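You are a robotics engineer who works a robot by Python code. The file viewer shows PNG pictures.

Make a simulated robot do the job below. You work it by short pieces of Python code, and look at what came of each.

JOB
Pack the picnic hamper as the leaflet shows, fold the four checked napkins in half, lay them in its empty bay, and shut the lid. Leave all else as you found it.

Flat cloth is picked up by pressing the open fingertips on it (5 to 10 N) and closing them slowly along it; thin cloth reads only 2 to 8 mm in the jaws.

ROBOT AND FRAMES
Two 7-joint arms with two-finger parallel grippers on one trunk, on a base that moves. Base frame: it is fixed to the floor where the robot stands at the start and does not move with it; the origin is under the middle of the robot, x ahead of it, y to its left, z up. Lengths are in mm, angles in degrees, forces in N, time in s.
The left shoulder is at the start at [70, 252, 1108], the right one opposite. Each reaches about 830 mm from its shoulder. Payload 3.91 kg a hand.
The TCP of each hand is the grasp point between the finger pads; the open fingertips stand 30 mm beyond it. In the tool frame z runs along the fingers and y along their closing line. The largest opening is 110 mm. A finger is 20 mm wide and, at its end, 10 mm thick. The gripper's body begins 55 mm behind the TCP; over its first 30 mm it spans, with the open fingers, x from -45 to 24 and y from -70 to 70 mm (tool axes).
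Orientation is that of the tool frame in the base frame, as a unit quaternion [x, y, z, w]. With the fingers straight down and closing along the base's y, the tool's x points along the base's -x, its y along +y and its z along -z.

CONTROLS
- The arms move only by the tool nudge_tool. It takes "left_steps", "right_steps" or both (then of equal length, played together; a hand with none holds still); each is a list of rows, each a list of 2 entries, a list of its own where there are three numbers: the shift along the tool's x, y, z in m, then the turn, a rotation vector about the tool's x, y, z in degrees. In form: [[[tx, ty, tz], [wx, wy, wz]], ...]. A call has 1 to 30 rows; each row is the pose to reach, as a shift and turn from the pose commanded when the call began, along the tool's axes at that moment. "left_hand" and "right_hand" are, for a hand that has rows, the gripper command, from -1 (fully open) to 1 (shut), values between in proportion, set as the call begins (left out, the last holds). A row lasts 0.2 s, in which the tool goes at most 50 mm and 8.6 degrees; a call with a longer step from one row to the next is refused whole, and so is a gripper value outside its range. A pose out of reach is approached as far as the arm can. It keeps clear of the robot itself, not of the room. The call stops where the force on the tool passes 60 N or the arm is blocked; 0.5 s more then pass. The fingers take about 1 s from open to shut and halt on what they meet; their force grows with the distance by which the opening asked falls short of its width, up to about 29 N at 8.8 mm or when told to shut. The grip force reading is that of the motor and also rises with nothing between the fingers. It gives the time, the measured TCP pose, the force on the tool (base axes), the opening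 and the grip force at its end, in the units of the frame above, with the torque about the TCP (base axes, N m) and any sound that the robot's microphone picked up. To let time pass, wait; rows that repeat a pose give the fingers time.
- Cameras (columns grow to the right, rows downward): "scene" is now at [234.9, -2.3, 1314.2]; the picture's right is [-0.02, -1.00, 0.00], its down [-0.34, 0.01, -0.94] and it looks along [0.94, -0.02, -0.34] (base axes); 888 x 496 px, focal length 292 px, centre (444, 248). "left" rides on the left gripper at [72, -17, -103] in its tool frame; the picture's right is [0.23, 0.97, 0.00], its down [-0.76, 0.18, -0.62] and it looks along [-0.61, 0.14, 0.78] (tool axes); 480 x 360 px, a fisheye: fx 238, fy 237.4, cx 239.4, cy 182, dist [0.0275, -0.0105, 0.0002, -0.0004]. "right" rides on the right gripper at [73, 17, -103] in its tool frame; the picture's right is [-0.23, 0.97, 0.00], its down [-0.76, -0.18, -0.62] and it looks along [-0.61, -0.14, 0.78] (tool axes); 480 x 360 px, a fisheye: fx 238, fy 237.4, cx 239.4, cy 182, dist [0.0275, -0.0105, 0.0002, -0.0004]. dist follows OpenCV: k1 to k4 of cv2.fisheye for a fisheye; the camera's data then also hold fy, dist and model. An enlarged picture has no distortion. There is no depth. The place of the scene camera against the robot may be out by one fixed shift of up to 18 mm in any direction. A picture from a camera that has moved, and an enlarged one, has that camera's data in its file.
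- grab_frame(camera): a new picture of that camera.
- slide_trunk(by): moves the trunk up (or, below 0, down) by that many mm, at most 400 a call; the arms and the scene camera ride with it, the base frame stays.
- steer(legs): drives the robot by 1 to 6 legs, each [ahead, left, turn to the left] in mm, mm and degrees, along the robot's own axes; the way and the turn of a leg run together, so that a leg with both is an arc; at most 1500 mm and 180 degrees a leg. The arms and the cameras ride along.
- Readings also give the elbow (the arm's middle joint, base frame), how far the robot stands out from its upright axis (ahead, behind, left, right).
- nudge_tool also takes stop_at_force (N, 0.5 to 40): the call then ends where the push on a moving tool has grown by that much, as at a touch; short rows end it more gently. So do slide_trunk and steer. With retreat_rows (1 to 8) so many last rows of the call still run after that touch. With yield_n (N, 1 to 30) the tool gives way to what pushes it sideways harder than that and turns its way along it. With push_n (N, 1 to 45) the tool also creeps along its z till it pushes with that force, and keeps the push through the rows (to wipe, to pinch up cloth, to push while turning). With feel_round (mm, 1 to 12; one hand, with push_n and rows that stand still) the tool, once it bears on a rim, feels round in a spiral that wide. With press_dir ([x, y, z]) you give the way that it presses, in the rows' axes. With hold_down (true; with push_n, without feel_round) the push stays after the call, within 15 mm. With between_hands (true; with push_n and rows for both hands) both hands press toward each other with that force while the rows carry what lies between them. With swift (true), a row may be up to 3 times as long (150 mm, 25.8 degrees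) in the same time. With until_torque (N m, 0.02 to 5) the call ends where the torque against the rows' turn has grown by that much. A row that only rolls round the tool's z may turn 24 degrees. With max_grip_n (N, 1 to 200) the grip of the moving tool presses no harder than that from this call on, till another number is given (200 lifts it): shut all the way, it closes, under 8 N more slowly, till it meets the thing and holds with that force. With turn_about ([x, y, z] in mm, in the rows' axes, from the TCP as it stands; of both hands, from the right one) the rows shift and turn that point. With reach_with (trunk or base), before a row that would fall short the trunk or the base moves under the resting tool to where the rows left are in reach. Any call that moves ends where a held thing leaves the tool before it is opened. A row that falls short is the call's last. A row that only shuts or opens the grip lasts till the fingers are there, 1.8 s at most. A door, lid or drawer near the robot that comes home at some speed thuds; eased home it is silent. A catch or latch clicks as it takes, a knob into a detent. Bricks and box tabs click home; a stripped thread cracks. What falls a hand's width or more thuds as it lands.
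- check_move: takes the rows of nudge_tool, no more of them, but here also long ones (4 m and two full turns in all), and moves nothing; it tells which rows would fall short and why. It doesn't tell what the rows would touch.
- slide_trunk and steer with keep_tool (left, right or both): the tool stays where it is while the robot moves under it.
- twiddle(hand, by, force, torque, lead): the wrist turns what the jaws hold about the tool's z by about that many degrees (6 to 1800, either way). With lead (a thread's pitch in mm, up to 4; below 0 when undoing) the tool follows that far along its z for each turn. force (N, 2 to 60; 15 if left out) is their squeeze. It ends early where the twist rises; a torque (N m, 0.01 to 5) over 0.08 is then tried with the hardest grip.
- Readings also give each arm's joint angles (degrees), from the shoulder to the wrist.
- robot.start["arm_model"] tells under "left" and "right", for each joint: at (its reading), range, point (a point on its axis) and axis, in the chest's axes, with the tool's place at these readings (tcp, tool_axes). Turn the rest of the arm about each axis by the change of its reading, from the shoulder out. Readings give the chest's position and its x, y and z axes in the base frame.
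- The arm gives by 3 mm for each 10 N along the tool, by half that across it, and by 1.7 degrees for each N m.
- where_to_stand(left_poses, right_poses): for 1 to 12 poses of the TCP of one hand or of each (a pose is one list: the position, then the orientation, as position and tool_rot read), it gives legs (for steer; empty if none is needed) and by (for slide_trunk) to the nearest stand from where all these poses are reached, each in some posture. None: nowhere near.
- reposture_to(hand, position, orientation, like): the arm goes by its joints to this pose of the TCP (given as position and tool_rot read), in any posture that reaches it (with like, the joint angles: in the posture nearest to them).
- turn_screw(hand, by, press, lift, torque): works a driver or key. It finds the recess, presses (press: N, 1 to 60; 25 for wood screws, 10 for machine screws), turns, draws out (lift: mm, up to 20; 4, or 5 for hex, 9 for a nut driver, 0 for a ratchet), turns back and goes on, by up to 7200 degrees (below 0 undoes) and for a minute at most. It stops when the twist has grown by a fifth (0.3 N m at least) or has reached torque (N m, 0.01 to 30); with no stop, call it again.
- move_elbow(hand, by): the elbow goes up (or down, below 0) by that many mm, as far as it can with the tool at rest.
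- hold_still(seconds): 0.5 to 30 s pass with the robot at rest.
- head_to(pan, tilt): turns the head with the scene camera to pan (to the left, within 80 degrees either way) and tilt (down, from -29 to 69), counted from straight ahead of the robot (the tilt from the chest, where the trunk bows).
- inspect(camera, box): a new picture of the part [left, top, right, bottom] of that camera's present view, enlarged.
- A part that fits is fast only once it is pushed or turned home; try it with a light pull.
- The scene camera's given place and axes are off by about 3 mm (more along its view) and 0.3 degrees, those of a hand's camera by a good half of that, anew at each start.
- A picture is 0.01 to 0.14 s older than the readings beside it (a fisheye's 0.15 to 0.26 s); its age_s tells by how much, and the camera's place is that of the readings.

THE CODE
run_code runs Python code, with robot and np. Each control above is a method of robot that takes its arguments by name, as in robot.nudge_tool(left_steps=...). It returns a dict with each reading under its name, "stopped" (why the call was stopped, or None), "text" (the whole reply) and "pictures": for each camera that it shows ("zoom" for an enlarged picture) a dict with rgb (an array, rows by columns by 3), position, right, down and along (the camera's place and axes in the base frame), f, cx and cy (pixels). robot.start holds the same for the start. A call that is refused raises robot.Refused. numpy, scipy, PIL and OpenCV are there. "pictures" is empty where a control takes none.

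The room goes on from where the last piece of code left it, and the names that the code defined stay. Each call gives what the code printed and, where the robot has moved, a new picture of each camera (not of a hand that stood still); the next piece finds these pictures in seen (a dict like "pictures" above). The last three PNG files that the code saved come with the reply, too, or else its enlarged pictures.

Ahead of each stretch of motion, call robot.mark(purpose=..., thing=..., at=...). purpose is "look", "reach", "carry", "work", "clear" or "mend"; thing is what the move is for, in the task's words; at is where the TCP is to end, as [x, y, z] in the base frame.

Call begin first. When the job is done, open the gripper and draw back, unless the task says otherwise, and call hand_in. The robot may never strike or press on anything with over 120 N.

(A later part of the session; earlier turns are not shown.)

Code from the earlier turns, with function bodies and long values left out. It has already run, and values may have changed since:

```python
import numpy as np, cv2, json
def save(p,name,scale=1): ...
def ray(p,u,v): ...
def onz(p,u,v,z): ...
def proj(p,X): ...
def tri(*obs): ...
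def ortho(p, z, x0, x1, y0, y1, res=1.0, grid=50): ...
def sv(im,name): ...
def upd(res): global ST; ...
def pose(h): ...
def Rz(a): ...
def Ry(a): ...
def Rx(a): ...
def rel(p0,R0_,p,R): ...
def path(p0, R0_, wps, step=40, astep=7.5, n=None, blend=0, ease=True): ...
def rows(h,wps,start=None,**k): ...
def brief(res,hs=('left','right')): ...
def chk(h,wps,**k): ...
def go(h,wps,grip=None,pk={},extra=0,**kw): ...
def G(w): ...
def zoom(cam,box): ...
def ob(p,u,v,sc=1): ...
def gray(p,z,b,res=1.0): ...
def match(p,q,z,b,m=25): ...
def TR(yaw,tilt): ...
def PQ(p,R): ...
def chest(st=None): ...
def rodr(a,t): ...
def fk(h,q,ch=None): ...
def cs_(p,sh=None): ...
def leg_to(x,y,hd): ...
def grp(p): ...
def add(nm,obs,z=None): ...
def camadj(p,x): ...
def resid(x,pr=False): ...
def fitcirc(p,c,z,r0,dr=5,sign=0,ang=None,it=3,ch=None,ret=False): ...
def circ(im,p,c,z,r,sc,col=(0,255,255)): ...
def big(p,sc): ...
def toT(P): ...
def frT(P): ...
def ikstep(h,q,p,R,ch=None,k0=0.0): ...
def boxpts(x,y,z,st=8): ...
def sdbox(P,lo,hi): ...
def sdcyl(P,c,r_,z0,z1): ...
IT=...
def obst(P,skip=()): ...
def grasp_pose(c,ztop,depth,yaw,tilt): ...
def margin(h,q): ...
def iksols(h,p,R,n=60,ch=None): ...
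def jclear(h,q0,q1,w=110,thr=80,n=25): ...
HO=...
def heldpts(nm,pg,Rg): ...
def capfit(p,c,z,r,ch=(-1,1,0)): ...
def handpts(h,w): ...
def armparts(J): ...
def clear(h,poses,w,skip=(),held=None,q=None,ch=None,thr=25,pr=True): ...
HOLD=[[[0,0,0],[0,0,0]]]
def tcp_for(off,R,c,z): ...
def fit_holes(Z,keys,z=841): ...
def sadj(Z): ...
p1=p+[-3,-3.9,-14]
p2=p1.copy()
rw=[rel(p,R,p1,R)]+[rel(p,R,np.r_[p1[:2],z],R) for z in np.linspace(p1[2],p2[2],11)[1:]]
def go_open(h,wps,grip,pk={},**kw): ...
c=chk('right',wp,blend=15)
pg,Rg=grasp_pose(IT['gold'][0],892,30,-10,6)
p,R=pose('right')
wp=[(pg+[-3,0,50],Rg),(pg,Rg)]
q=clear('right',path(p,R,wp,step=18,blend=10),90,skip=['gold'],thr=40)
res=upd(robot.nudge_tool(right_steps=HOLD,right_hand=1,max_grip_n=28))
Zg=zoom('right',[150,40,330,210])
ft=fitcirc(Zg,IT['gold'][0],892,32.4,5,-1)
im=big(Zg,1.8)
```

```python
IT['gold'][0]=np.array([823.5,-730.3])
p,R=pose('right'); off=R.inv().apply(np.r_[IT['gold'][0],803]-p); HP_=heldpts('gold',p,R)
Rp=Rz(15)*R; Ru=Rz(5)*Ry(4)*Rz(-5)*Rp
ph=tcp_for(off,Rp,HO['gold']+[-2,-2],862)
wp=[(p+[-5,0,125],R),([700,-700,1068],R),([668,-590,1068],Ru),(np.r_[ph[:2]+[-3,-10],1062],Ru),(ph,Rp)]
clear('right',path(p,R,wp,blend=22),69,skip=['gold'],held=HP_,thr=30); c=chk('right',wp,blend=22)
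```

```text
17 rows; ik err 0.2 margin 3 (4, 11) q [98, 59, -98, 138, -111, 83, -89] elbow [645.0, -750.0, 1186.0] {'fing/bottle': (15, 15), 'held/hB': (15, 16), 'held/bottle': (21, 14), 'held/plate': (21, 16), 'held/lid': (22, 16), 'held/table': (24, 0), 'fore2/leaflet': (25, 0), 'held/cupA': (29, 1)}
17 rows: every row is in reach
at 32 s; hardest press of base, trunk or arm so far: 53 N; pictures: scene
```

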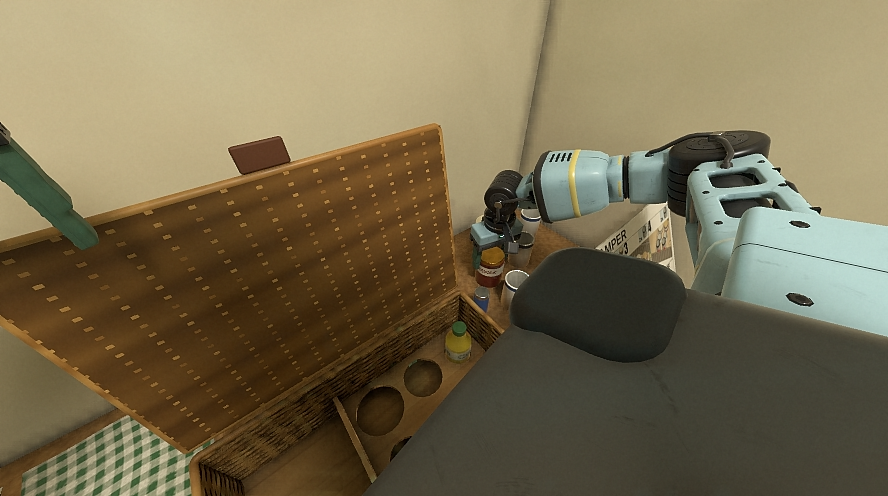

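```python
robot.mark(purpose="carry",thing="compote jar to the back middle hole",at=list(ph))
go('right',wp,pk=dict(blend=22,step=36))
def measure(hk,off,hgt,rtop,rbody,rhole,sg=-1,sbox=None):
    p,R=pose('right'); b=p+R.apply(off)
    Zg=zoom('right',[150,20,330,210]); yaw=np.degrees(np.arctan2(*(-R.apply([1,0,0]))[1::-1]))
    t=fitcirc(Zg,b,b[2]+hgt,rtop,4,sg); h=fitcirc(Zg,HO[hk],841,rhole,6,1,ang=yaw+np.arange(125,236,2))
    print('model',b.round(1),'top',t,'hole',h)
    im=big(Zg,1.8);circ(im,Zg,h[0],841,h[1]/2,1.8);circ(im,Zg,b,b[2],rbody,1.8,(255,0,0));circ(im,Zg,b,b[2]+hgt,rtop,1.8,(255,0,0));sv(im,'a.png')
    u=proj(sadj(robot.grab_frame(camera='scene')['pictures']['scene']),np.r_[HO[hk],870])[0]
    if 0<u[0]<888 and 0<u[1]<496:
        Zs=sadj(zoom('scene',[int(u[0]-70),int(min(u[1]-55,386)),int(u[0]+70),int(min(u[1]+55,496))])); im=big(Zs,1.6)
        circ(im,Zs,HO[hk],841,rhole,1.6);circ(im,Zs,b,b[2],rbody,1.6,(255,0,0));sv(im,'b.png')
    return b,t,h,Zg
b,t,h,Zg=measure('gold',off,89,32.5,34.5,36.2)
```

```text
t=36.0 stopped=None
 right p=[666.2, -442.9, 950.1] q=[-0.043, 0.998, 0.004, 0.052] F=[-0.3, 0.3, -3.3] T=[-0.03, -0.04, 0.0] open=68.9 gf=29.3
   j=[98.6, 59.1, -98.8, 138.2, -110.7, 82.6, -88.9] elbow=[646.0, -750.2, 1186.0] 
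   right joints allow a turn about the tool's z of: [270.0, -80.0] | hardest press of base, trunk or arm so far: 53 N
model [ 667.6 -443.4  861.3] top (array([ 668.3, -443.8]), np.float64(65.7), 0.21, 79) hole (array([ 670.7, -442.7]), np.float64(72.9), 0.14, 56)
at 36 s; hardest press of base, trunk or arm so far: 53 N; pictures: scene, right, a.png, b.png
```

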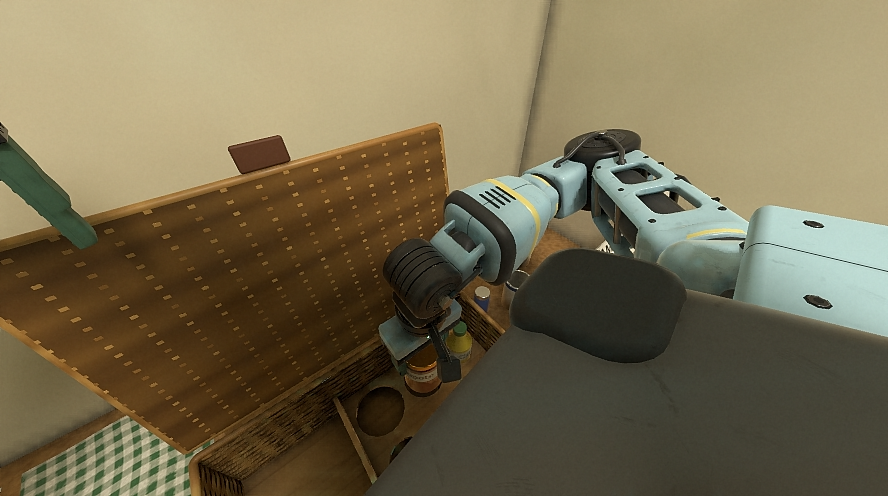

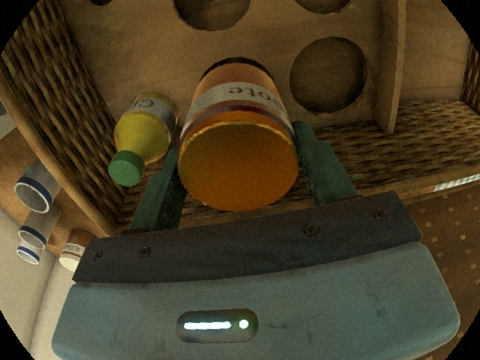

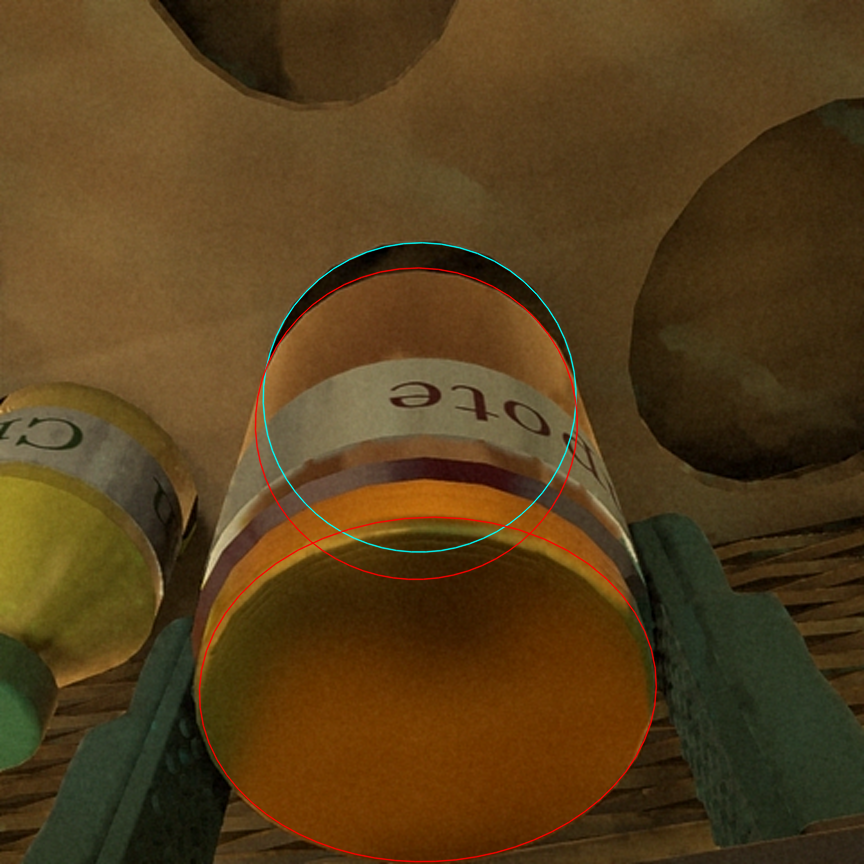

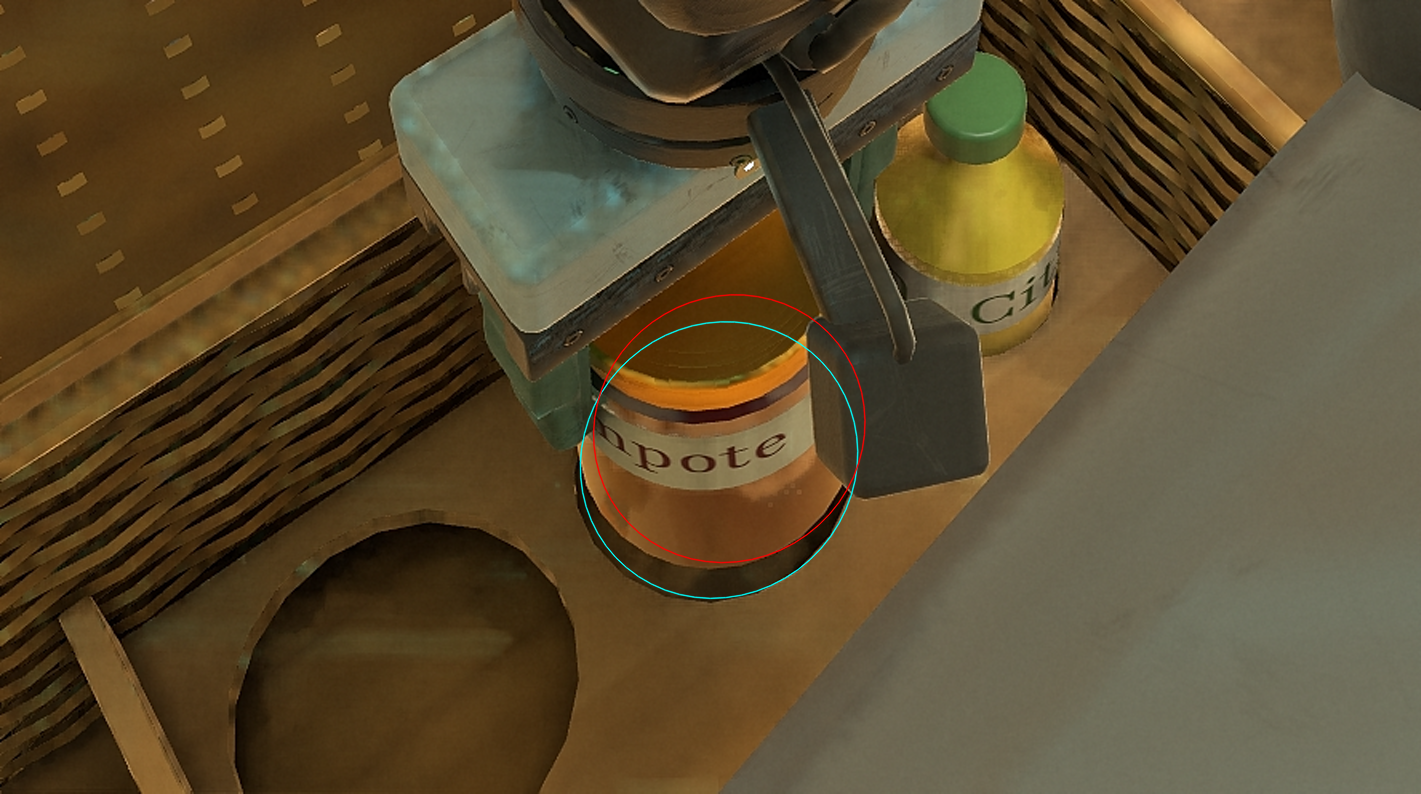

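```python
def insert(d,zseat,thing,f=4):
    p,R=pose('right'); p1=p+[d[0],d[1],-11]
    robot.mark(purpose="carry",thing=thing,at=[float(p1[0]),float(p1[1]),float(zseat)])
    n=int((p1[2]-zseat+6)/5)+1
    rw=[rel(p,R,p1,R)]+[rel(p,R,np.r_[p1[:2],z],R) for z in np.linspace(p1[2],zseat-6,n+1)[1:]]
    res=upd(robot.nudge_tool(right_steps=rw,stop_at_force=f)); brief(res,('right',)); return res
insert([1.8,0.4],897,"compote jar into its hole",5)
```

```text
t=39.1 stopped=stopped in row 11 (right hand): the force on the tool changed by as much as was asked; the commanded pose now lies on the row's line, as far along as the tool got
 right p=[667.9, -442.4, 896.5] q=[-0.043, 0.998, 0.003, 0.052] F=[0.0, 0.2, -3.2] T=[-0.06, -0.05, 0.0] open=68.9 gf=28.3
   j=[92.8, 57.2, -103.3, 133.9, -119.4, 77.7, -88.5] elbow=[647.0, -742.9, 1161.9] 
   right joints allow a turn about the tool's z of: [270.0, -100.0] | hardest press of base, trunk or arm so far: 53 N | stopped in row 11 (right hand): the force on the tool changed by as much as was asked; the commanded pose now lies on the row's line, as far along as the tool got
at 39 s; hardest press of base, trunk or arm so far: 53 N; pictures: scene, right
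```

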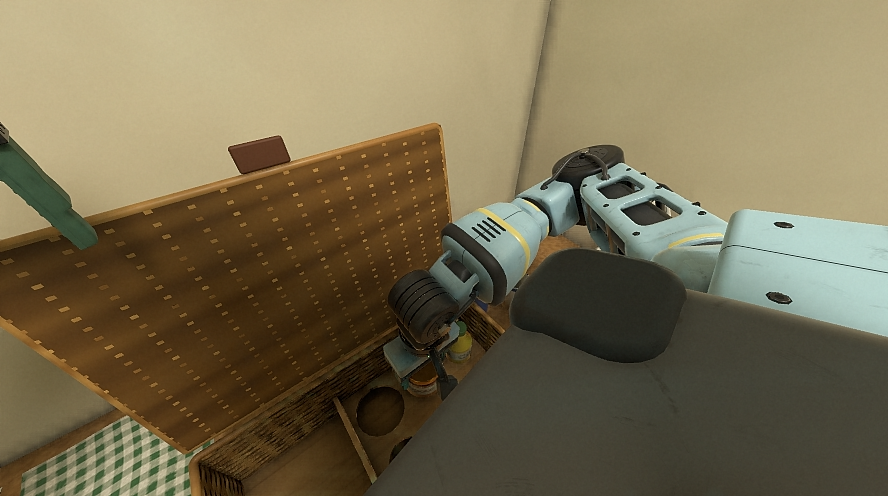

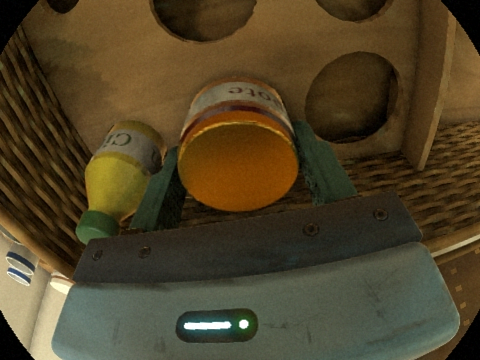

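```python
IT['gold'][0]=HO['gold'].copy(); IT['gold'][2]=897
Rc=seen['right']; Zd=zoom('right',[290,0,480,190])
im=ortho(Zd,870,560,740,-420,-260,0.25,20); sv(im,'a.png')
print('hole',fitcirc(Zd,HO['cream'],841,41.5,6,1), toT(np.r_[HO['cream'],0]))
p,R=pose('right')
pg,Rg=grasp_pose([942,-822],878,22,-18,16)
wp=[(p+[0,0,95],TR(5,4)),([672,-560,1010],TR(2,3)),([720,-700,1020],TR(-8,6)),(pg+[-22,6,85],Rg)]
q=clear('right',path(p,R,wp,blend=15),77,skip=['gold'],thr=40); c=chk('right',wp,blend=15)
q=clear('right',[(pg,Rg)],100,skip=['cream'],q=q,thr=40)
IT['gold'][1]=32.5
for yaw in (5,12,17,22):
    pp,Rp=grasp_pose(HO['cream'],883,22,yaw,16); clear('right',[(pp,Rp)],85,skip=['cream'],thr=25)
IT['gold'][1]=34.5
```

```text
hole (array([ 662.3, -354.7]), np.float64(77.2), 0.51, 90) [ 629.65131789 -407.8296432     0.        ]
16 rows; ik err 0.2 margin 3 (4, 4) q [103, 79, -98, 74, -96, 65, -149] elbow [563.0, -824.0, 1209.0] {'fing/bottle': (5, 0), 'fore2/leaflet': (14, 0), 'body/lid': (20, 7), 'cam/leaflet': (26, 7), 'fing/hR': (30, 4), 'wrist/lid': (32, 0), 'body/hB': (35, 0), 'fing/hB': (37, 0), 'fing/lid': (39, 7)}
16 rows: every row is in reach
1 rows; ik err 0.0 margin 18 (7, 0) q [93, 70, -100, 60, -90, 53, -154] elbow [600.0, -795.0, 1180.0] {'fing/cupC': (34, 0), 'body/walls': (39, 0)}
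1 rows; ik err 0.0 margin 13 (4, 0) q [90, 38, -104, 131, -131, 86, -72] elbow [693.0, -647.0, 1131.0] {'fing/gold': (-1, 0), 'fing/div': (2, 0), 'fing/plate': (18, 0), 'upper/leaflet': (20, 0)}
1 rows; ik err 0.0 margin 12 (4, 0) q [90, 39, -104, 132, -132, 84, -79] elbow [691.0, -654.0, 1134.0] {'fing/gold': (-2, 0), 'fing/div': (1, 0), 'fing/plate': (18, 0), 'body/hB': (18, 0), 'upper/leaflet': (22, 0), 'body/lid': (23, 0)}
1 rows; ik err 0.0 margin 12 (4, 0) q [91, 40, -105, 132, -132, 82, -84] elbow [690.0, -659.0, 1137.0] {'fing/gold': (-3, 0), 'fing/div': (1, 0), 'body/hB': (14, 0), 'fing/plate': (18, 0), 'body/lid': (18, 0), 'upper/leaflet': (23, 0), 'fing/hB': (24, 0)}
1 rows; ik err 0.0 margin 11 (4, 0) q [91, 41, -105, 133, -132, 80, -89] elbow [689.0, -664.0, 1140.0] {'fing/gold': (-3, 0), 'fing/div': (1, 0), 'body/hB': (11, 0), 'body/lid': (12, 0), 'fing/plate': (18, 0), 'fing/hB': (20, 0)}
at 39 s; hardest press of base, trunk or arm so far: 53 N; pictures: scene, a.png
```

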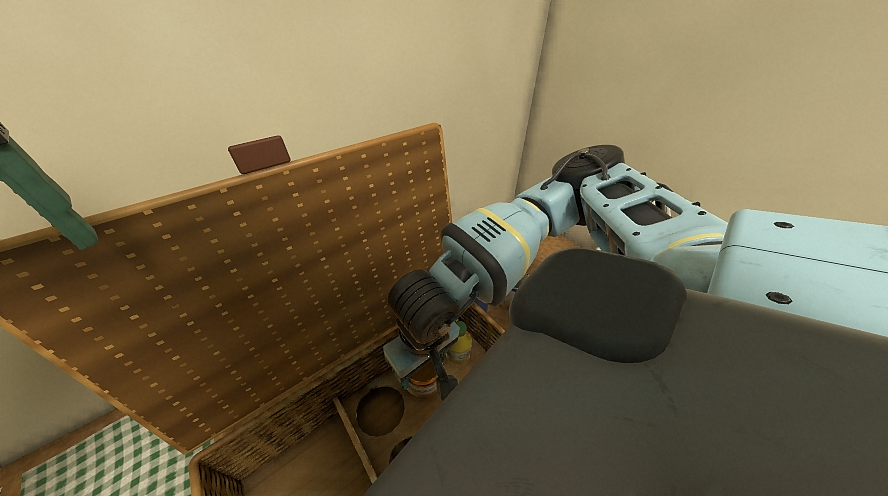

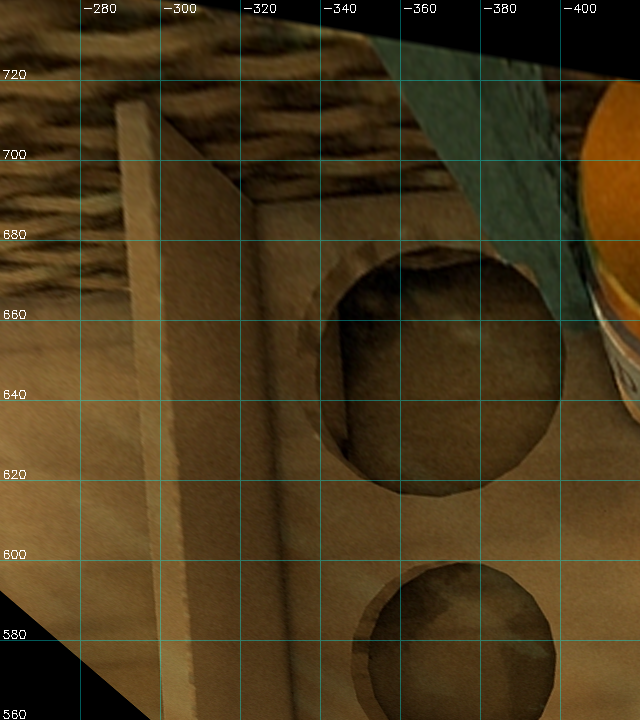

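```python
p,R=pose('right')
pg,Rg=grasp_pose([942,-823],878,13,-18,12)
wp=[(p+[0,0,100],TR(5,4)),([668,-560,1015],TR(2,3)),([710,-700,1025],TR(-8,5)),(pg+[-20,6,78],Rg)]
q=clear('right',path(p,R,wp,blend=15),76,skip=['gold'],thr=30); c=chk('right',wp,blend=15)
q=clear('right',[(pg,Rg)],100,skip=['cream'],q=q,thr=40)
if 'every row' in c['text']:
    robot.mark(purpose="clear",thing="compote jar, then on to the rillettes jar",at=list(wp[-1][0]))
    go_open('right',wp,G(76),pk=dict(blend=15))
    Za=zoom('right',[170,30,310,170]); print(fitcirc(Za,[942,-823],878,38.7,5,-1))
    im=big(Za,1.8);c_=fitcirc(Za,[942,-823],878,38.7,5,-1)[0]
    for z,r_ in((878,38.7),(866,38.7),(803,40)): circ(im,Za,c_,z,r_,1.8)
    sv(im,'a.png'); save(zoom('scene',[455,195,525,260]),'b.png',1.2)
```

```text
17 rows; ik err 0.2 margin 3 (4, 4) q [103, 76, -97, 69, -93, 70, -152] elbow [575.0, -816.0, 1209.0] {'fing/bottle': (6, 0), 'fore2/leaflet': (13, 0), 'body/lid': (23, 0)}
17 rows: every row is in reach
1 rows; ik err 0.0 margin 14 (7, 0) q [94, 68, -99, 55, -87, 59, -158] elbow [609.0, -788.0, 1180.0] {'fing/cupC': (33, 0), 'body/walls': (34, 0)}
t=43.4 stopped=None
 right p=[918.0, -816.0, 972.2] q=[0.155, 0.982, -0.017, 0.103] F=[0.2, -0.3, 0.3] T=[0.03, 0.03, -0.01] open=76.0 gf=0.1
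   j=[101.3, 75.6, -94.9, 68.6, -93.2, 69.8, -152.9] elbow=[576.1, -815.1, 1208.2] 
   right joints allow a turn about the tool's z of: [320.0, -20.0] | hardest press of base, trunk or arm so far: 53 N
(array([ 944.3, -825.6]), np.float64(77.7), 0.18, 90)
at 43 s; hardest press of base, trunk or arm so far: 53 N; pictures: scene, right, a.png, b.png
```

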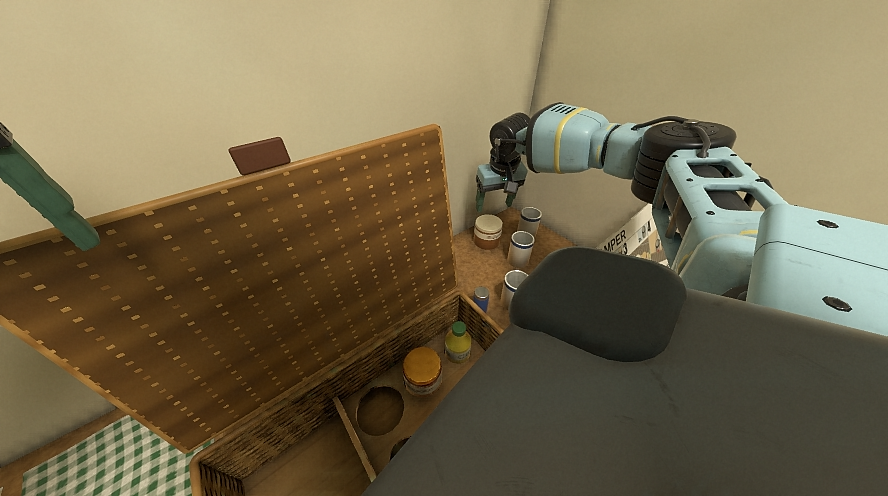

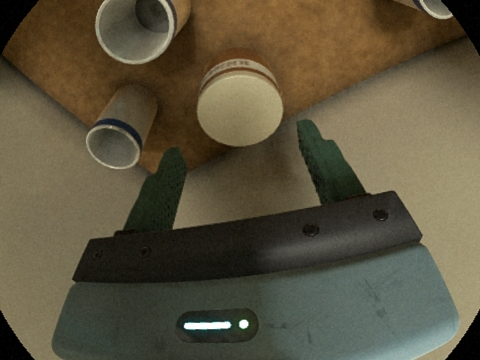

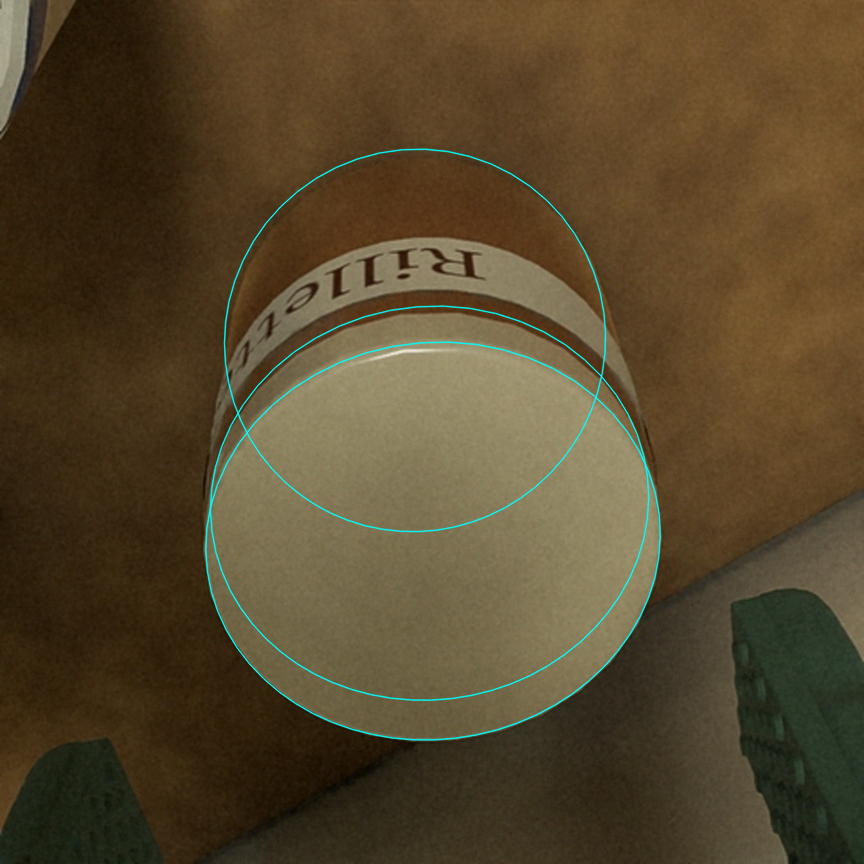

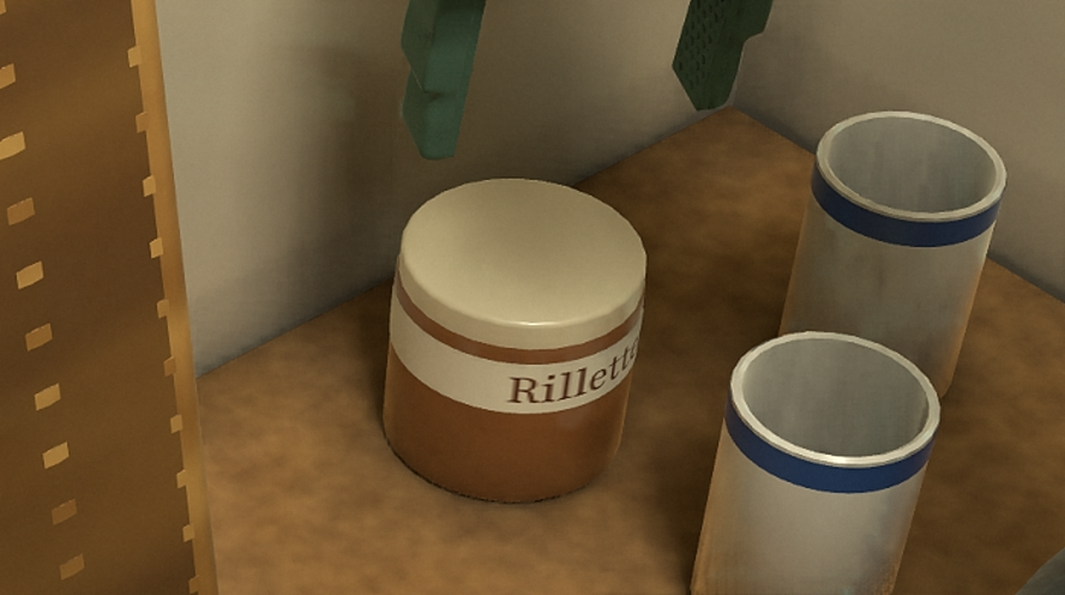

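```python
IT['cream'][0]=np.array([944.2,-825.8]); IT['cream'][1]=40
pg,Rg=grasp_pose(IT['cream'][0],878,14,-18,12)
wp=[(pg+[-4,1,36],Rg),(pg,Rg)]
q=clear('right',path(*pose('right'),wp,step=18,blend=10),100,skip=['cream'],thr=30)
robot.mark(purpose="reach",thing="rillettes jar",at=list(pg))
go('right',wp,grip=G(100),pk=dict(step=18,blend=10))
res=upd(robot.nudge_tool(right_steps=HOLD,right_hand=1,max_grip_n=200)); brief(res,('right',))
Zg=zoom('right',[150,40,330,210]); ft=fitcirc(Zg,IT['cream'][0],878,38.8,5,-1); print(ft)
im=big(Zg,1.6);circ(im,Zg,IT['cream'][0],878,38.8,1.6);circ(im,Zg,IT['cream'][0],803,40,1.6);sv(im,'a.png'); save(zoom('scene',[455,195,525,260]),'b.png',1.2)
p,R=pose('right'); off=R.inv().apply(np.r_[ft[0],803]-p); IT['cream'][0]=ft[0]; HP_=heldpts('cream',p,R)
Rp=Rz(23)*R; Ru=Rz(5)*Ry(8)*Rz(-5)*Rp
ph=tcp_for(off,Rp,HO['cream']+[0,-2],862)
wp=[(p+[-12,4,120],R),([700,-720,1068],Rz(8)*R),([662,-600,1068],Ru),(np.r_[ph[:2]+[-3,-25],1055],Rp),(ph,Rp)]
clear('right',path(p,R,wp,blend=22),79,skip=['cream'],held=HP_,thr=30); c=chk('right',wp,blend=22)
```

```text
6 rows; ik err 0.2 margin 12 (7, 5) q [92, 67, -96, 53, -87, 59, -160] elbow [611.0, -784.0, 1177.0] {}
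t=45.1 stopped=None
 right p=[939.3, -823.2, 893.0] q=[0.156, 0.982, -0.017, 0.104] F=[-0.2, -0.2, 0.4] T=[0.05, -0.02, 0.0] open=99.9 gf=0.1
   j=[91.0, 67.0, -95.1, 53.8, -87.9, 59.6, -159.2] elbow=[610.0, -784.9, 1175.8] 
   right joints allow a turn about the tool's z of: [330.0, -10.0] | hardest press of base, trunk or arm so far: 53 N
t=46.1 stopped=None
 right p=[939.4, -823.4, 892.9] q=[0.156, 0.982, -0.017, 0.104] F=[0.0, 0.0, 0.7] T=[0.02, -0.01, 0.0] open=77.8 gf=29.4
   j=[91.0, 67.0, -95.1, 53.7, -87.9, 59.6, -159.3] elbow=[610.0, -784.9, 1175.8] 
   right joints allow a turn about the tool's z of: [330.0, -10.0] | hardest press of base, trunk or arm so far: 53 N
(array([ 942.7, -825.7]), np.float64(77.5), 0.28, 90)
22 rows; ik err 4.7 margin 0 (4, 14) q [98, 39, -99, 134, -116, 88, -74] elbow [699.0, -651.0, 1176.0] {'held/hB': (7, 21), 'held/gold': (9, 20), 'held/lid': (15, 20), 'held/div': (17, 21), 'held/plate': (21, 21), 'held/table': (24, 0), 'fing/gold': (24, 21), 'held/hR': (27, 14)}
22 rows: right hand would fall short: row 15, 16, 17 (row 15: joint 4 at its end (1 is at the shoulder); short by 20.0 mm and 1.0 degrees; another posture of the arm reaches the last pose; with reach_with the robot looks for a place from which the rows are in reach)
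at 46 s; hardest press of base, trunk or arm so far: 53 N; pictures: scene, right, a.png, b.png
```

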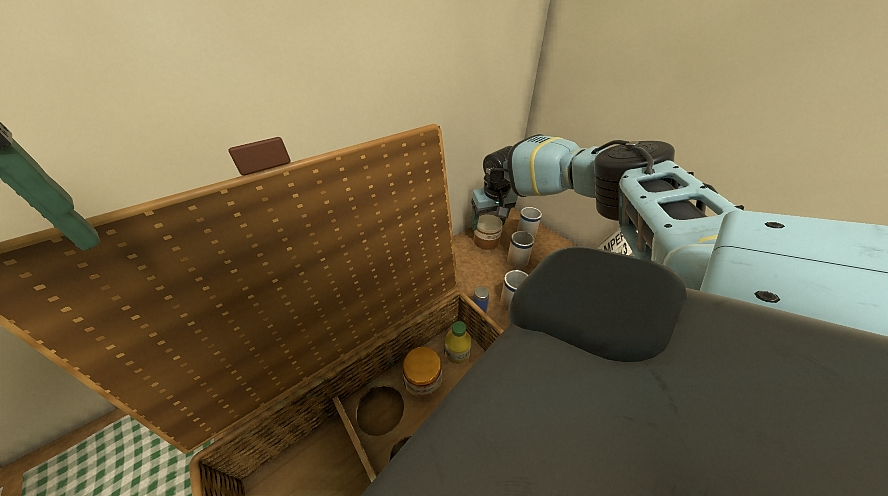

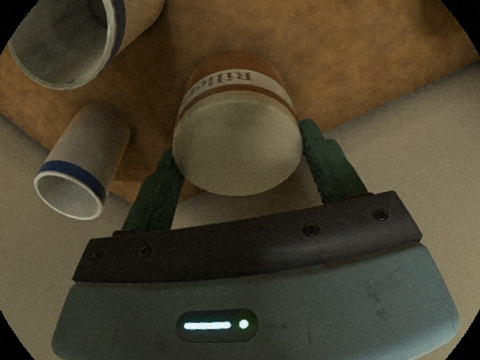

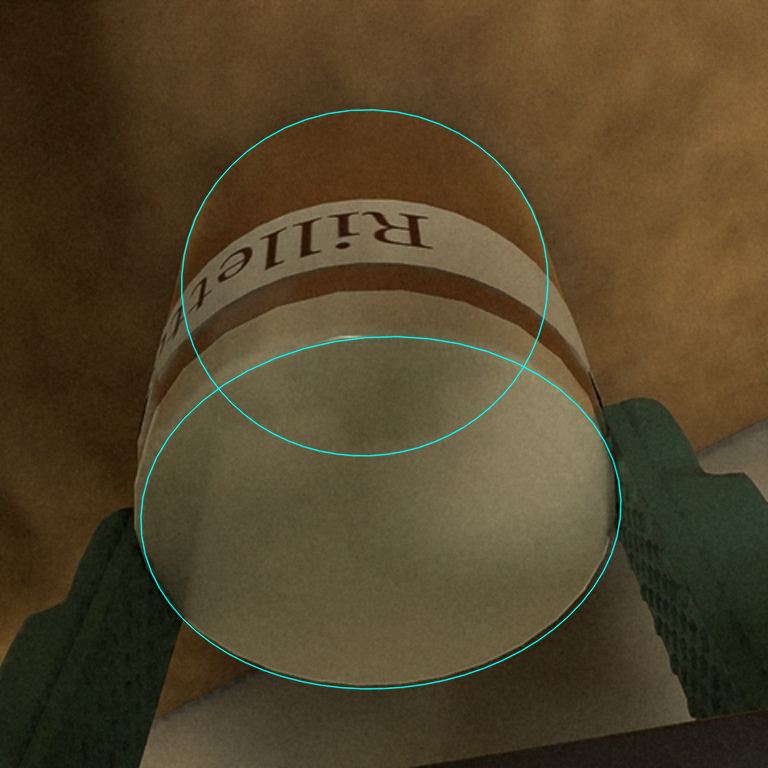

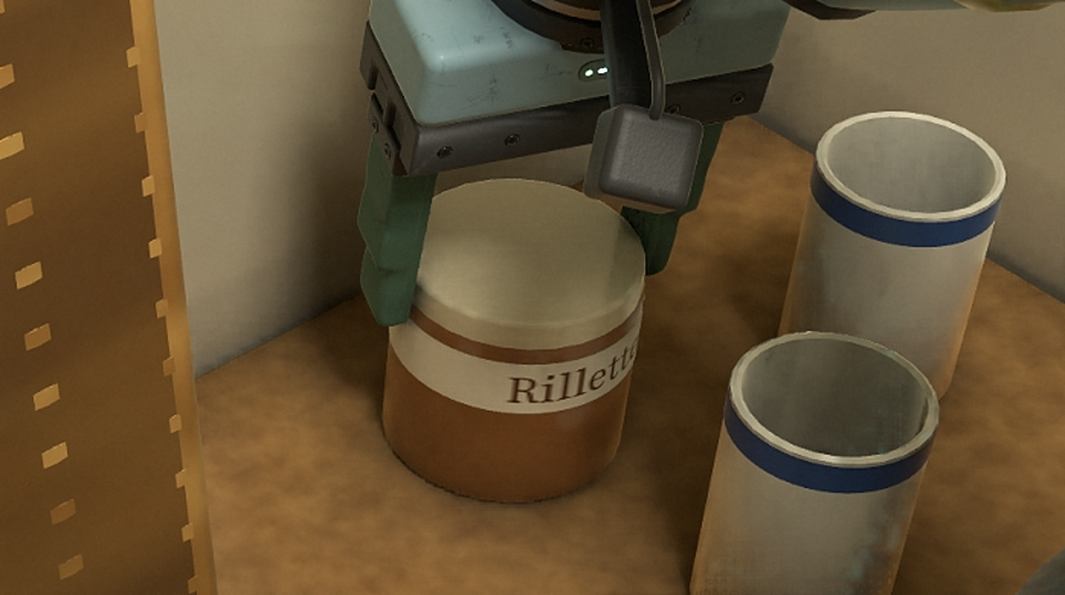

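```python
wp=[(p+[-12,4,120],R),([705,-720,1070],Rz(8)*Ry(3)*R),([668,-600,1070],Ru),([654,-440,1062],Ru),(np.r_[ph[:2]+[-3,0],1020],Rp),(ph,Rp)]
clear('right',path(p,R,wp,blend=22),79,skip=['cream'],held=HP_,thr=30); c=chk('right',wp,blend=22)
if 'every row' in c['text']:
    robot.mark(purpose="carry",thing="rillettes jar to the back left hole",at=list(ph))
    go('right',wp,pk=dict(blend=22,step=35))
    b,t,h,Zg=measure('cream',off,75,38.8,40,41.7)
```

```text
22 rows; ik err 0.2 margin 1 (4, 14) q [99, 39, -100, 134, -116, 87, -73] elbow [700.0, -651.0, 1178.0] {'held/hB': (7, 21), 'held/gold': (14, 21), 'held/lid': (15, 20), 'held/div': (17, 21), 'held/plate': (21, 21), 'held/table': (24, 0), 'fing/gold': (24, 21), 'held/hR': (28, 13)}
22 rows: every row is in reach
t=51.6 stopped=None
 right p=[658.2, -352.9, 954.3] q=[-0.04, 0.994, 0.007, 0.106] F=[0.2, -0.2, -2.9] T=[0.04, 0.04, 0.0] open=77.8 gf=28.8
   j=[101.4, 39.4, -101.5, 134.6, -115.2, 85.8, -72.0] elbow=[702.2, -650.9, 1187.0] 
   right joints allow a turn about the tool's z of: [260.0, -110.0] | hardest press of base, trunk or arm so far: 53 N
model [ 662.2 -353.2  864.4] top (array([ 661.7, -353.2]), np.float64(78.4), 0.36, 90) hole (array([ 663.3, -351.7]), np.float64(83.3), 0.12, 56)
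at 52 s; hardest press of base, trunk or arm so far: 53 N; pictures: scene, right, a.png, b.png
```

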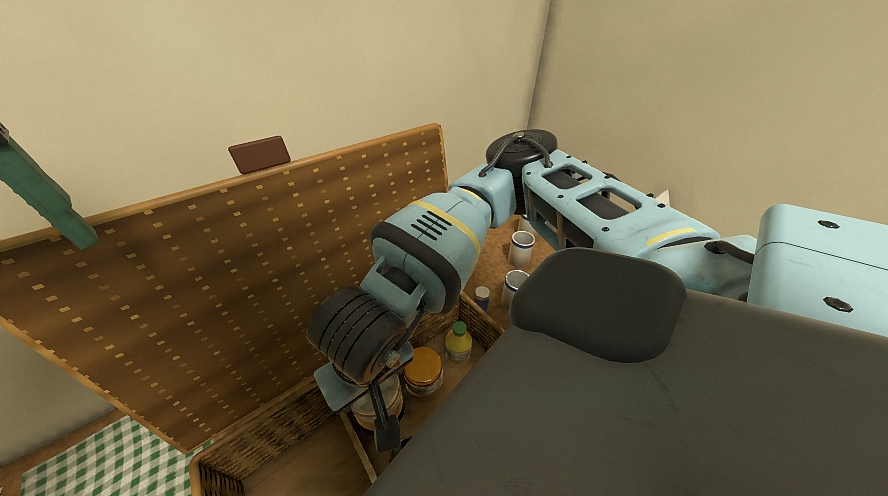

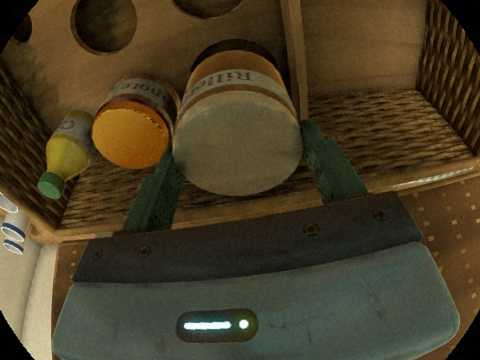

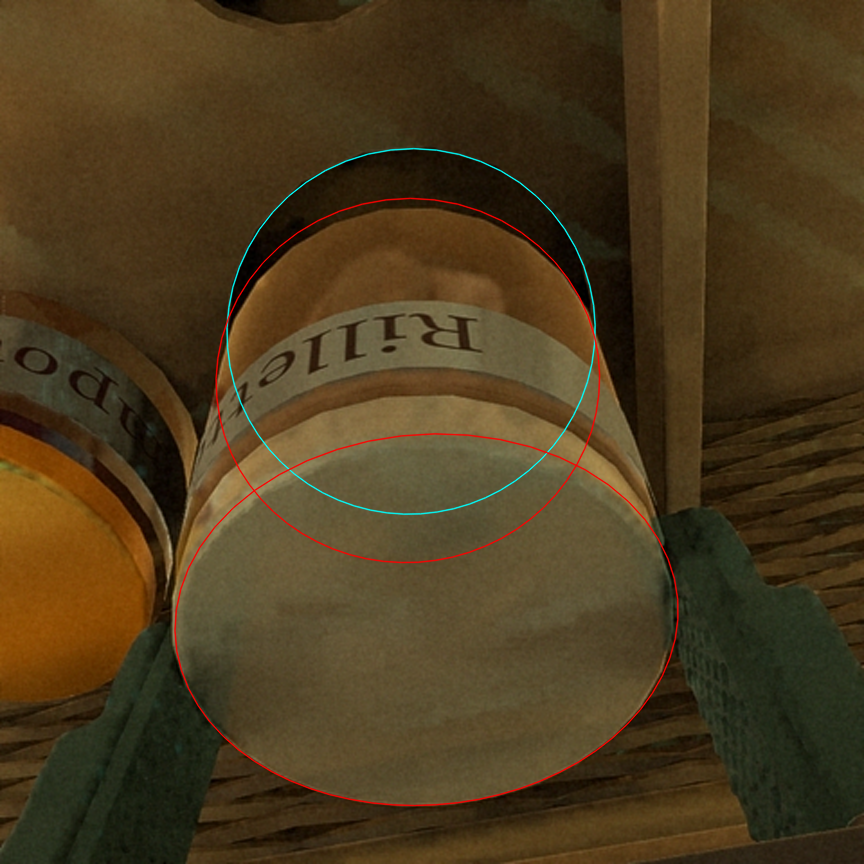

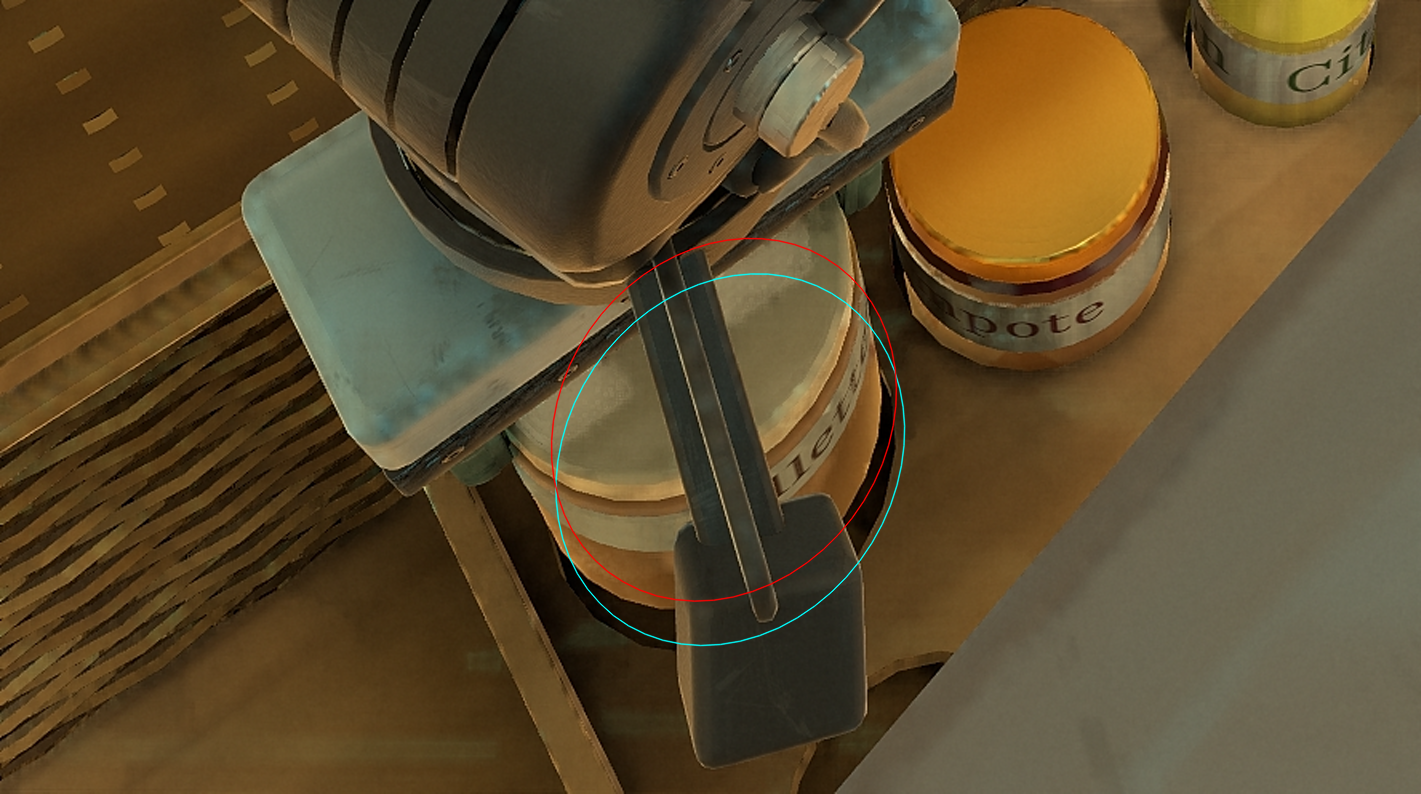

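```python
res=insert([0.4,0.9],898,"rillettes jar into its hole",5)
```

```text
t=54.8 stopped=stopped in row 12 (right hand): the force on the tool changed by as much as was asked; the commanded pose now lies on the row's line, as far along as the tool got
 right p=[659.5, -352.4, 897.8] q=[-0.043, 0.994, 0.006, 0.105] F=[0.3, 0.2, -2.4] T=[-0.03, 0.02, -0.01] open=77.8 gf=29.1
   j=[95.0, 38.3, -105.9, 130.3, -124.1, 82.1, -72.5] elbow=[698.1, -647.0, 1154.0] 
   right joints allow a turn about the tool's z of: [270.0, -120.0] | hardest press of base, trunk or arm so far: 53 N | stopped in row 12 (right hand): the force on the tool changed by as much as was asked; the commanded pose now lies on the row's line, as far along as the tool got
at 55 s; hardest press of base, trunk or arm so far: 53 N; pictures: scene, right
```

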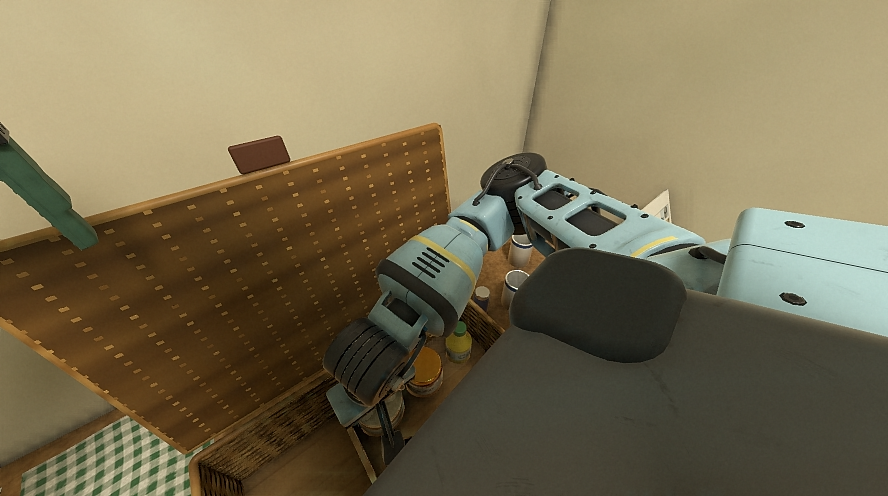

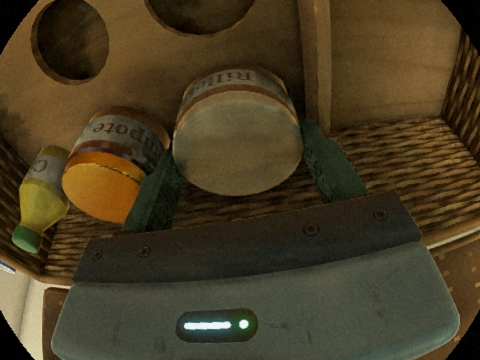

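```python
IT['cream'][0]=HO['cream'].copy(); IT['cream'][2]=883
def chest_at(x,y,hd,dz=0,pitch=16.7,cx=19.0,cz=1223.7):
    return np.array([x,y,0])+Rz(hd).apply([cx,0,cz+dz]),(Rz(hd)*Ry(pitch)).as_matrix()
def swivel(h,q,p,R,ch,d):
    # move along the null space by about d degrees of joint 3
    q=np.array(q,float)
    for _ in range(int(abs(d)/3)):
        pp,RR,pts_,axs=fk(h,q,ch); J=np.vstack([np.cross(axs,(pp-pts_)/1000).T,axs.T*0.3]); n=np.linalg.svd(J)[2][-1]
        ez=(fk(h,q+n,ch)[2][3]-pts_[3])[2]; n=n*np.sign(ez)*np.sign(d)
        q,e=ikstep(h,q+n*4,p,R,ch)
    return q
def mincl(h,q,ch,w,skip):
    p,R,J,_=fk(h,q,ch); parts={k:(v@R.T+p,0) for k,v in handpts(h,w).items() if k!='fing'}; parts.update(armparts(J)); best=(1e9,'')
    for k,(P,rad) in parts.items():
        for on,d in obst(P,skip).items():
            if d.min()-rad<best[0]: best=(round(d.min()-rad),k+'/'+on)
    return best
def bodyclear(h,q,ch):
    p,R,J,_=fk(h,q,ch); parts={k:(v@R.T+p,0) for k,v in handpts(h,70).items()}; a=armparts(J); parts.update({k:a[k] for k in('wrist','fore2')})
    return round(min((sdbox((P-ch[0])@ch[1],(-100,-150,-400),(120,150,60)).min()-rad) for P,rad in parts.values()))
qs=np.array([100,70,-105,90,-98,70,-140.])
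def test(ch,c,zt,dep,yaw,tilt,skip,dz=0):
    p,R=grasp_pose(c,zt,dep,yaw,tilt); p=p+[0,0,dz]; q=qs
    for _ in range(3): q,e=ikstep('right',q,p,R,ch)
    if e>1: return 'X%.0f'%e
    out=[]
    for d in(0,20,40):
        q2=swivel('right',q,p,R,ch,d); out.append('j3=%d j4=%d m%d ez%d %s body%d'%(q2[2],q2[3],margin('right',q2),fk('right',q2,ch)[2][3][2],mincl('right',q2,ch,70,skip),bodyclear('right',q2,ch)))
    return ' | '.join(out)
print('near C',test(chest(),IT['cupC'][0],888.5,28,-30,18,['cupC']))
for st in ((150,-370,15),(170,-360,22),(190,-330,15)):
    ch=chest_at(*st); print(st)
    for nm,yaw,tilt in(('cupD',15,15),('cupD',25,22),('cupB',-20,18),('cupA',-20,5),('salt',-20,5)):
        print(' ',nm,yaw,tilt,test(ch,IT[nm][0],IT[nm][2],28,yaw,tilt,[nm]))
    for nm,yaw,tilt,dz in(('ML',5,18,0),('MR',5,18,0),('MR',5,18,110),('FL',5,18,0),('FL',5,18,110),('FR',5,5,0),('FR',5,5,110),('S',-85,5,0)):
        print(' ',nm,yaw,tilt,dz,test(ch,HO[nm],893.5,28,yaw,tilt,[],dz))
```

```text
near C j3=-102 j4=48 m11 ez1182 (19, 'body/walls') body443 | j3=-121 j4=48 m9 ez1195 (19, 'body/walls') body443 | j3=-143 j4=48 m3 ez1211 (19, 'body/walls') body442
(150, -370, 15)
  cupD 15 15 j3=-98 j4=48 m1 ez1161 (22, 'fore2/lid') body359 | j3=-115 j4=48 m0 ez1184 (19, 'fore2/lid') body357 | j3=-134 j4=48 m-2 ez1208 (14, 'fore2/lid') body354
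  cupD 25 22 X38
  cupB -20 18 j3=-101 j4=61 m28 ez1179 (-22, 'fore2/leaflet') body395 | j3=-120 j4=61 m26 ez1201 (-11, 'fore2/leaflet') body394 | j3=-141 j4=61 m5 ez1227 (2, 'fore2/leaflet') body392
  cupA -20 5 j3=-103 j4=90 m43 ez1192 (-26, 'fore2/leaflet') body336 | j3=-121 j4=90 m25 ez1216 (-16, 'fore2/leaflet') body335 | j3=-142 j4=90 m4 ez1250 (-2, 'fore2/leaflet') body332
  salt -20 5 j3=-102 j4=87 m44 ez1180 (-21, 'fore2/leaflet') body316 | j3=-120 j4=87 m26 ez1213 (-5, 'fore2/leaflet') body314 | j3=-140 j4=87 m6 ez1253 (-5, 'body/lid') body309
  ML 5 18 0 j3=-101 j4=118 m25 ez1137 (4, 'upper/leaflet') body151 | j3=-115 j4=118 m25 ez1197 (19, 'cam/hF') body149 | j3=-130 j4=118 m16 ez1267 (19, 'cam/hF') body142
  MR 5 18 0 j3=-108 j4=128 m15 ez1165 (-1, 'fore2/leaflet') body159 | j3=-123 j4=128 m15 ez1217 (15, 'fore2/leaflet') body157 | j3=-139 j4=128 m7 ez1280 (19, 'cam/hF') body148
  MR 5 18 110 j3=-101 j4=134 m9 ez1229 (70, 'fore2/leaflet') body139 | j3=-116 j4=134 m9 ez1284 (93, 'fore2/leaflet') body134 | j3=-133 j4=134 m9 ez1352 (96, 'body/leaflet') body124
  FL 5 18 0 j3=-104 j4=131 m12 ez1116 (-15, 'upper/leaflet') body97 | j3=-117 j4=131 m12 ez1181 (6, 'body/hF') body96 | j3=-130 j4=131 m12 ez1257 (6, 'body/hF') body90
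  FL 5 18 110 X179
  FR 5 5 0 X175
  FR 5 5 110 X198
  S -85 5 0 j3=-61 j4=129 m14 ez1073 (-4, 'fore2/leaflet') body182 | j3=-78 j4=129 m14 ez1112 (-3, 'fore2/leaflet') body186 | j3=-98 j4=129 m14 ez1157 (-2, 'fore2/leaflet') body187
(170, -360, 22)
  cupD 15 15 j3=-100 j4=68 m11 ez1176 (32, 'fore/lid') body363 | j3=-118 j4=68 m11 ez1204 (30, 'fore2/lid') body361 | j3=-139 j4=68 m7 ez1235 (23, 'fore2/lid') body358
  cupD 25 22 j3=-98 j4=73 m1 ez1173 (28, 'fore2/leaflet') body362 | j3=-117 j4=73 m1 ez1200 (38, 'fore2/leaflet') body361 | j3=-137 j4=73 m0 ez1231 (40, 'wrist/lid') body358
  cupB -20 18 j3=-104 j4=73 m31 ez1195 (-14, 'fore2/leaflet') body404 | j3=-122 j4=73 m24 ez1207 (-8, 'fore2/leaflet') body404 | j3=-144 j4=73 m2 ez1224 (1, 'fore2/leaflet') body403
  cupA -20 5 j3=-105 j4=100 m41 ez1202 (-21, 'fore2/leaflet') body343 | j3=-122 j4=100 m24 ez1208 (-18, 'fore2/leaflet') body343 | j3=-143 j4=100 m3 ez1219 (-14, 'fore2/leaflet') body343
  salt -20 5 j3=-104 j4=98 m42 ez1190 (-13, 'fore2/leaflet') body321 | j3=-122 j4=98 m24 ez1212 (-5, 'body/lid') body320 | j3=-143 j4=98 m3 ez1244 (-5, 'body/lid') body318
  ML 5 18 0 j3=-102 j4=128 m15 ez1135 (2, 'upper/leaflet') body137 | j3=-117 j4=128 m15 ez1192 (19, 'cam/hF') body135 | j3=-132 j4=128 m14 ez1260 (19, 'cam/hF') body129
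  MR 5 18 0 X184
  MR 5 18 110 X208
  FL 5 18 0 X191
  FL 5 18 110 X218
  FR 5 5 0 X215
  FR 5 5 110 X243
  S -85 5 0 X183
(190, -330, 15)
  cupD 15 15 j3=-99 j4=64 m7 ez1172 (28, 'fore2/lid') body354 | j3=-117 j4=64 m6 ez1200 (25, 'fore2/lid') body352 | j3=-137 j4=64 m3 ez1232 (18, 'fore2/lid') body348
  cupD 25 22 X31
  cupB -20 18 j3=-103 j4=68 m26 ez1188 (-18, 'fore2/leaflet') body398 | j3=-121 j4=68 m25 ez1206 (-8, 'fore2/leaflet') body398 | j3=-143 j4=68 m3 ez1230 (4, 'fore2/leaflet') body396
  cupA -20 5 j3=-104 j4=97 m42 ez1198 (-23, 'fore2/leaflet') body338 | j3=-122 j4=97 m24 ez1213 (-17, 'fore2/leaflet') body337 | j3=-143 j4=97 m3 ez1237 (-7, 'fore2/leaflet') body336
  salt -20 5 j3=-103 j4=96 m43 ez1186 (-17, 'fore2/leaflet') body314 | j3=-122 j4=96 m24 ez1214 (-5, 'body/lid') body312 | j3=-142 j4=96 m4 ez1251 (-5, 'body/lid') body309
  ML 5 18 0 j3=-107 j4=129 m14 ez1146 (11, 'upper/leaflet') body126 | j3=-120 j4=129 m14 ez1206 (19, 'cam/hF') body124 | j3=-135 j4=129 m11 ez1275 (19, 'cam/hF') body116
  MR 5 18 0 X185
  MR 5 18 110 X208
  FL 5 18 0 X199
  FL 5 18 110 X226
  FR 5 5 0 X217
  FR 5 5 110 X245
  S -85 5 0 X180
at 55 s; hardest press of base, trunk or arm so far: 53 N; pictures: none, as the robot has not moved
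```

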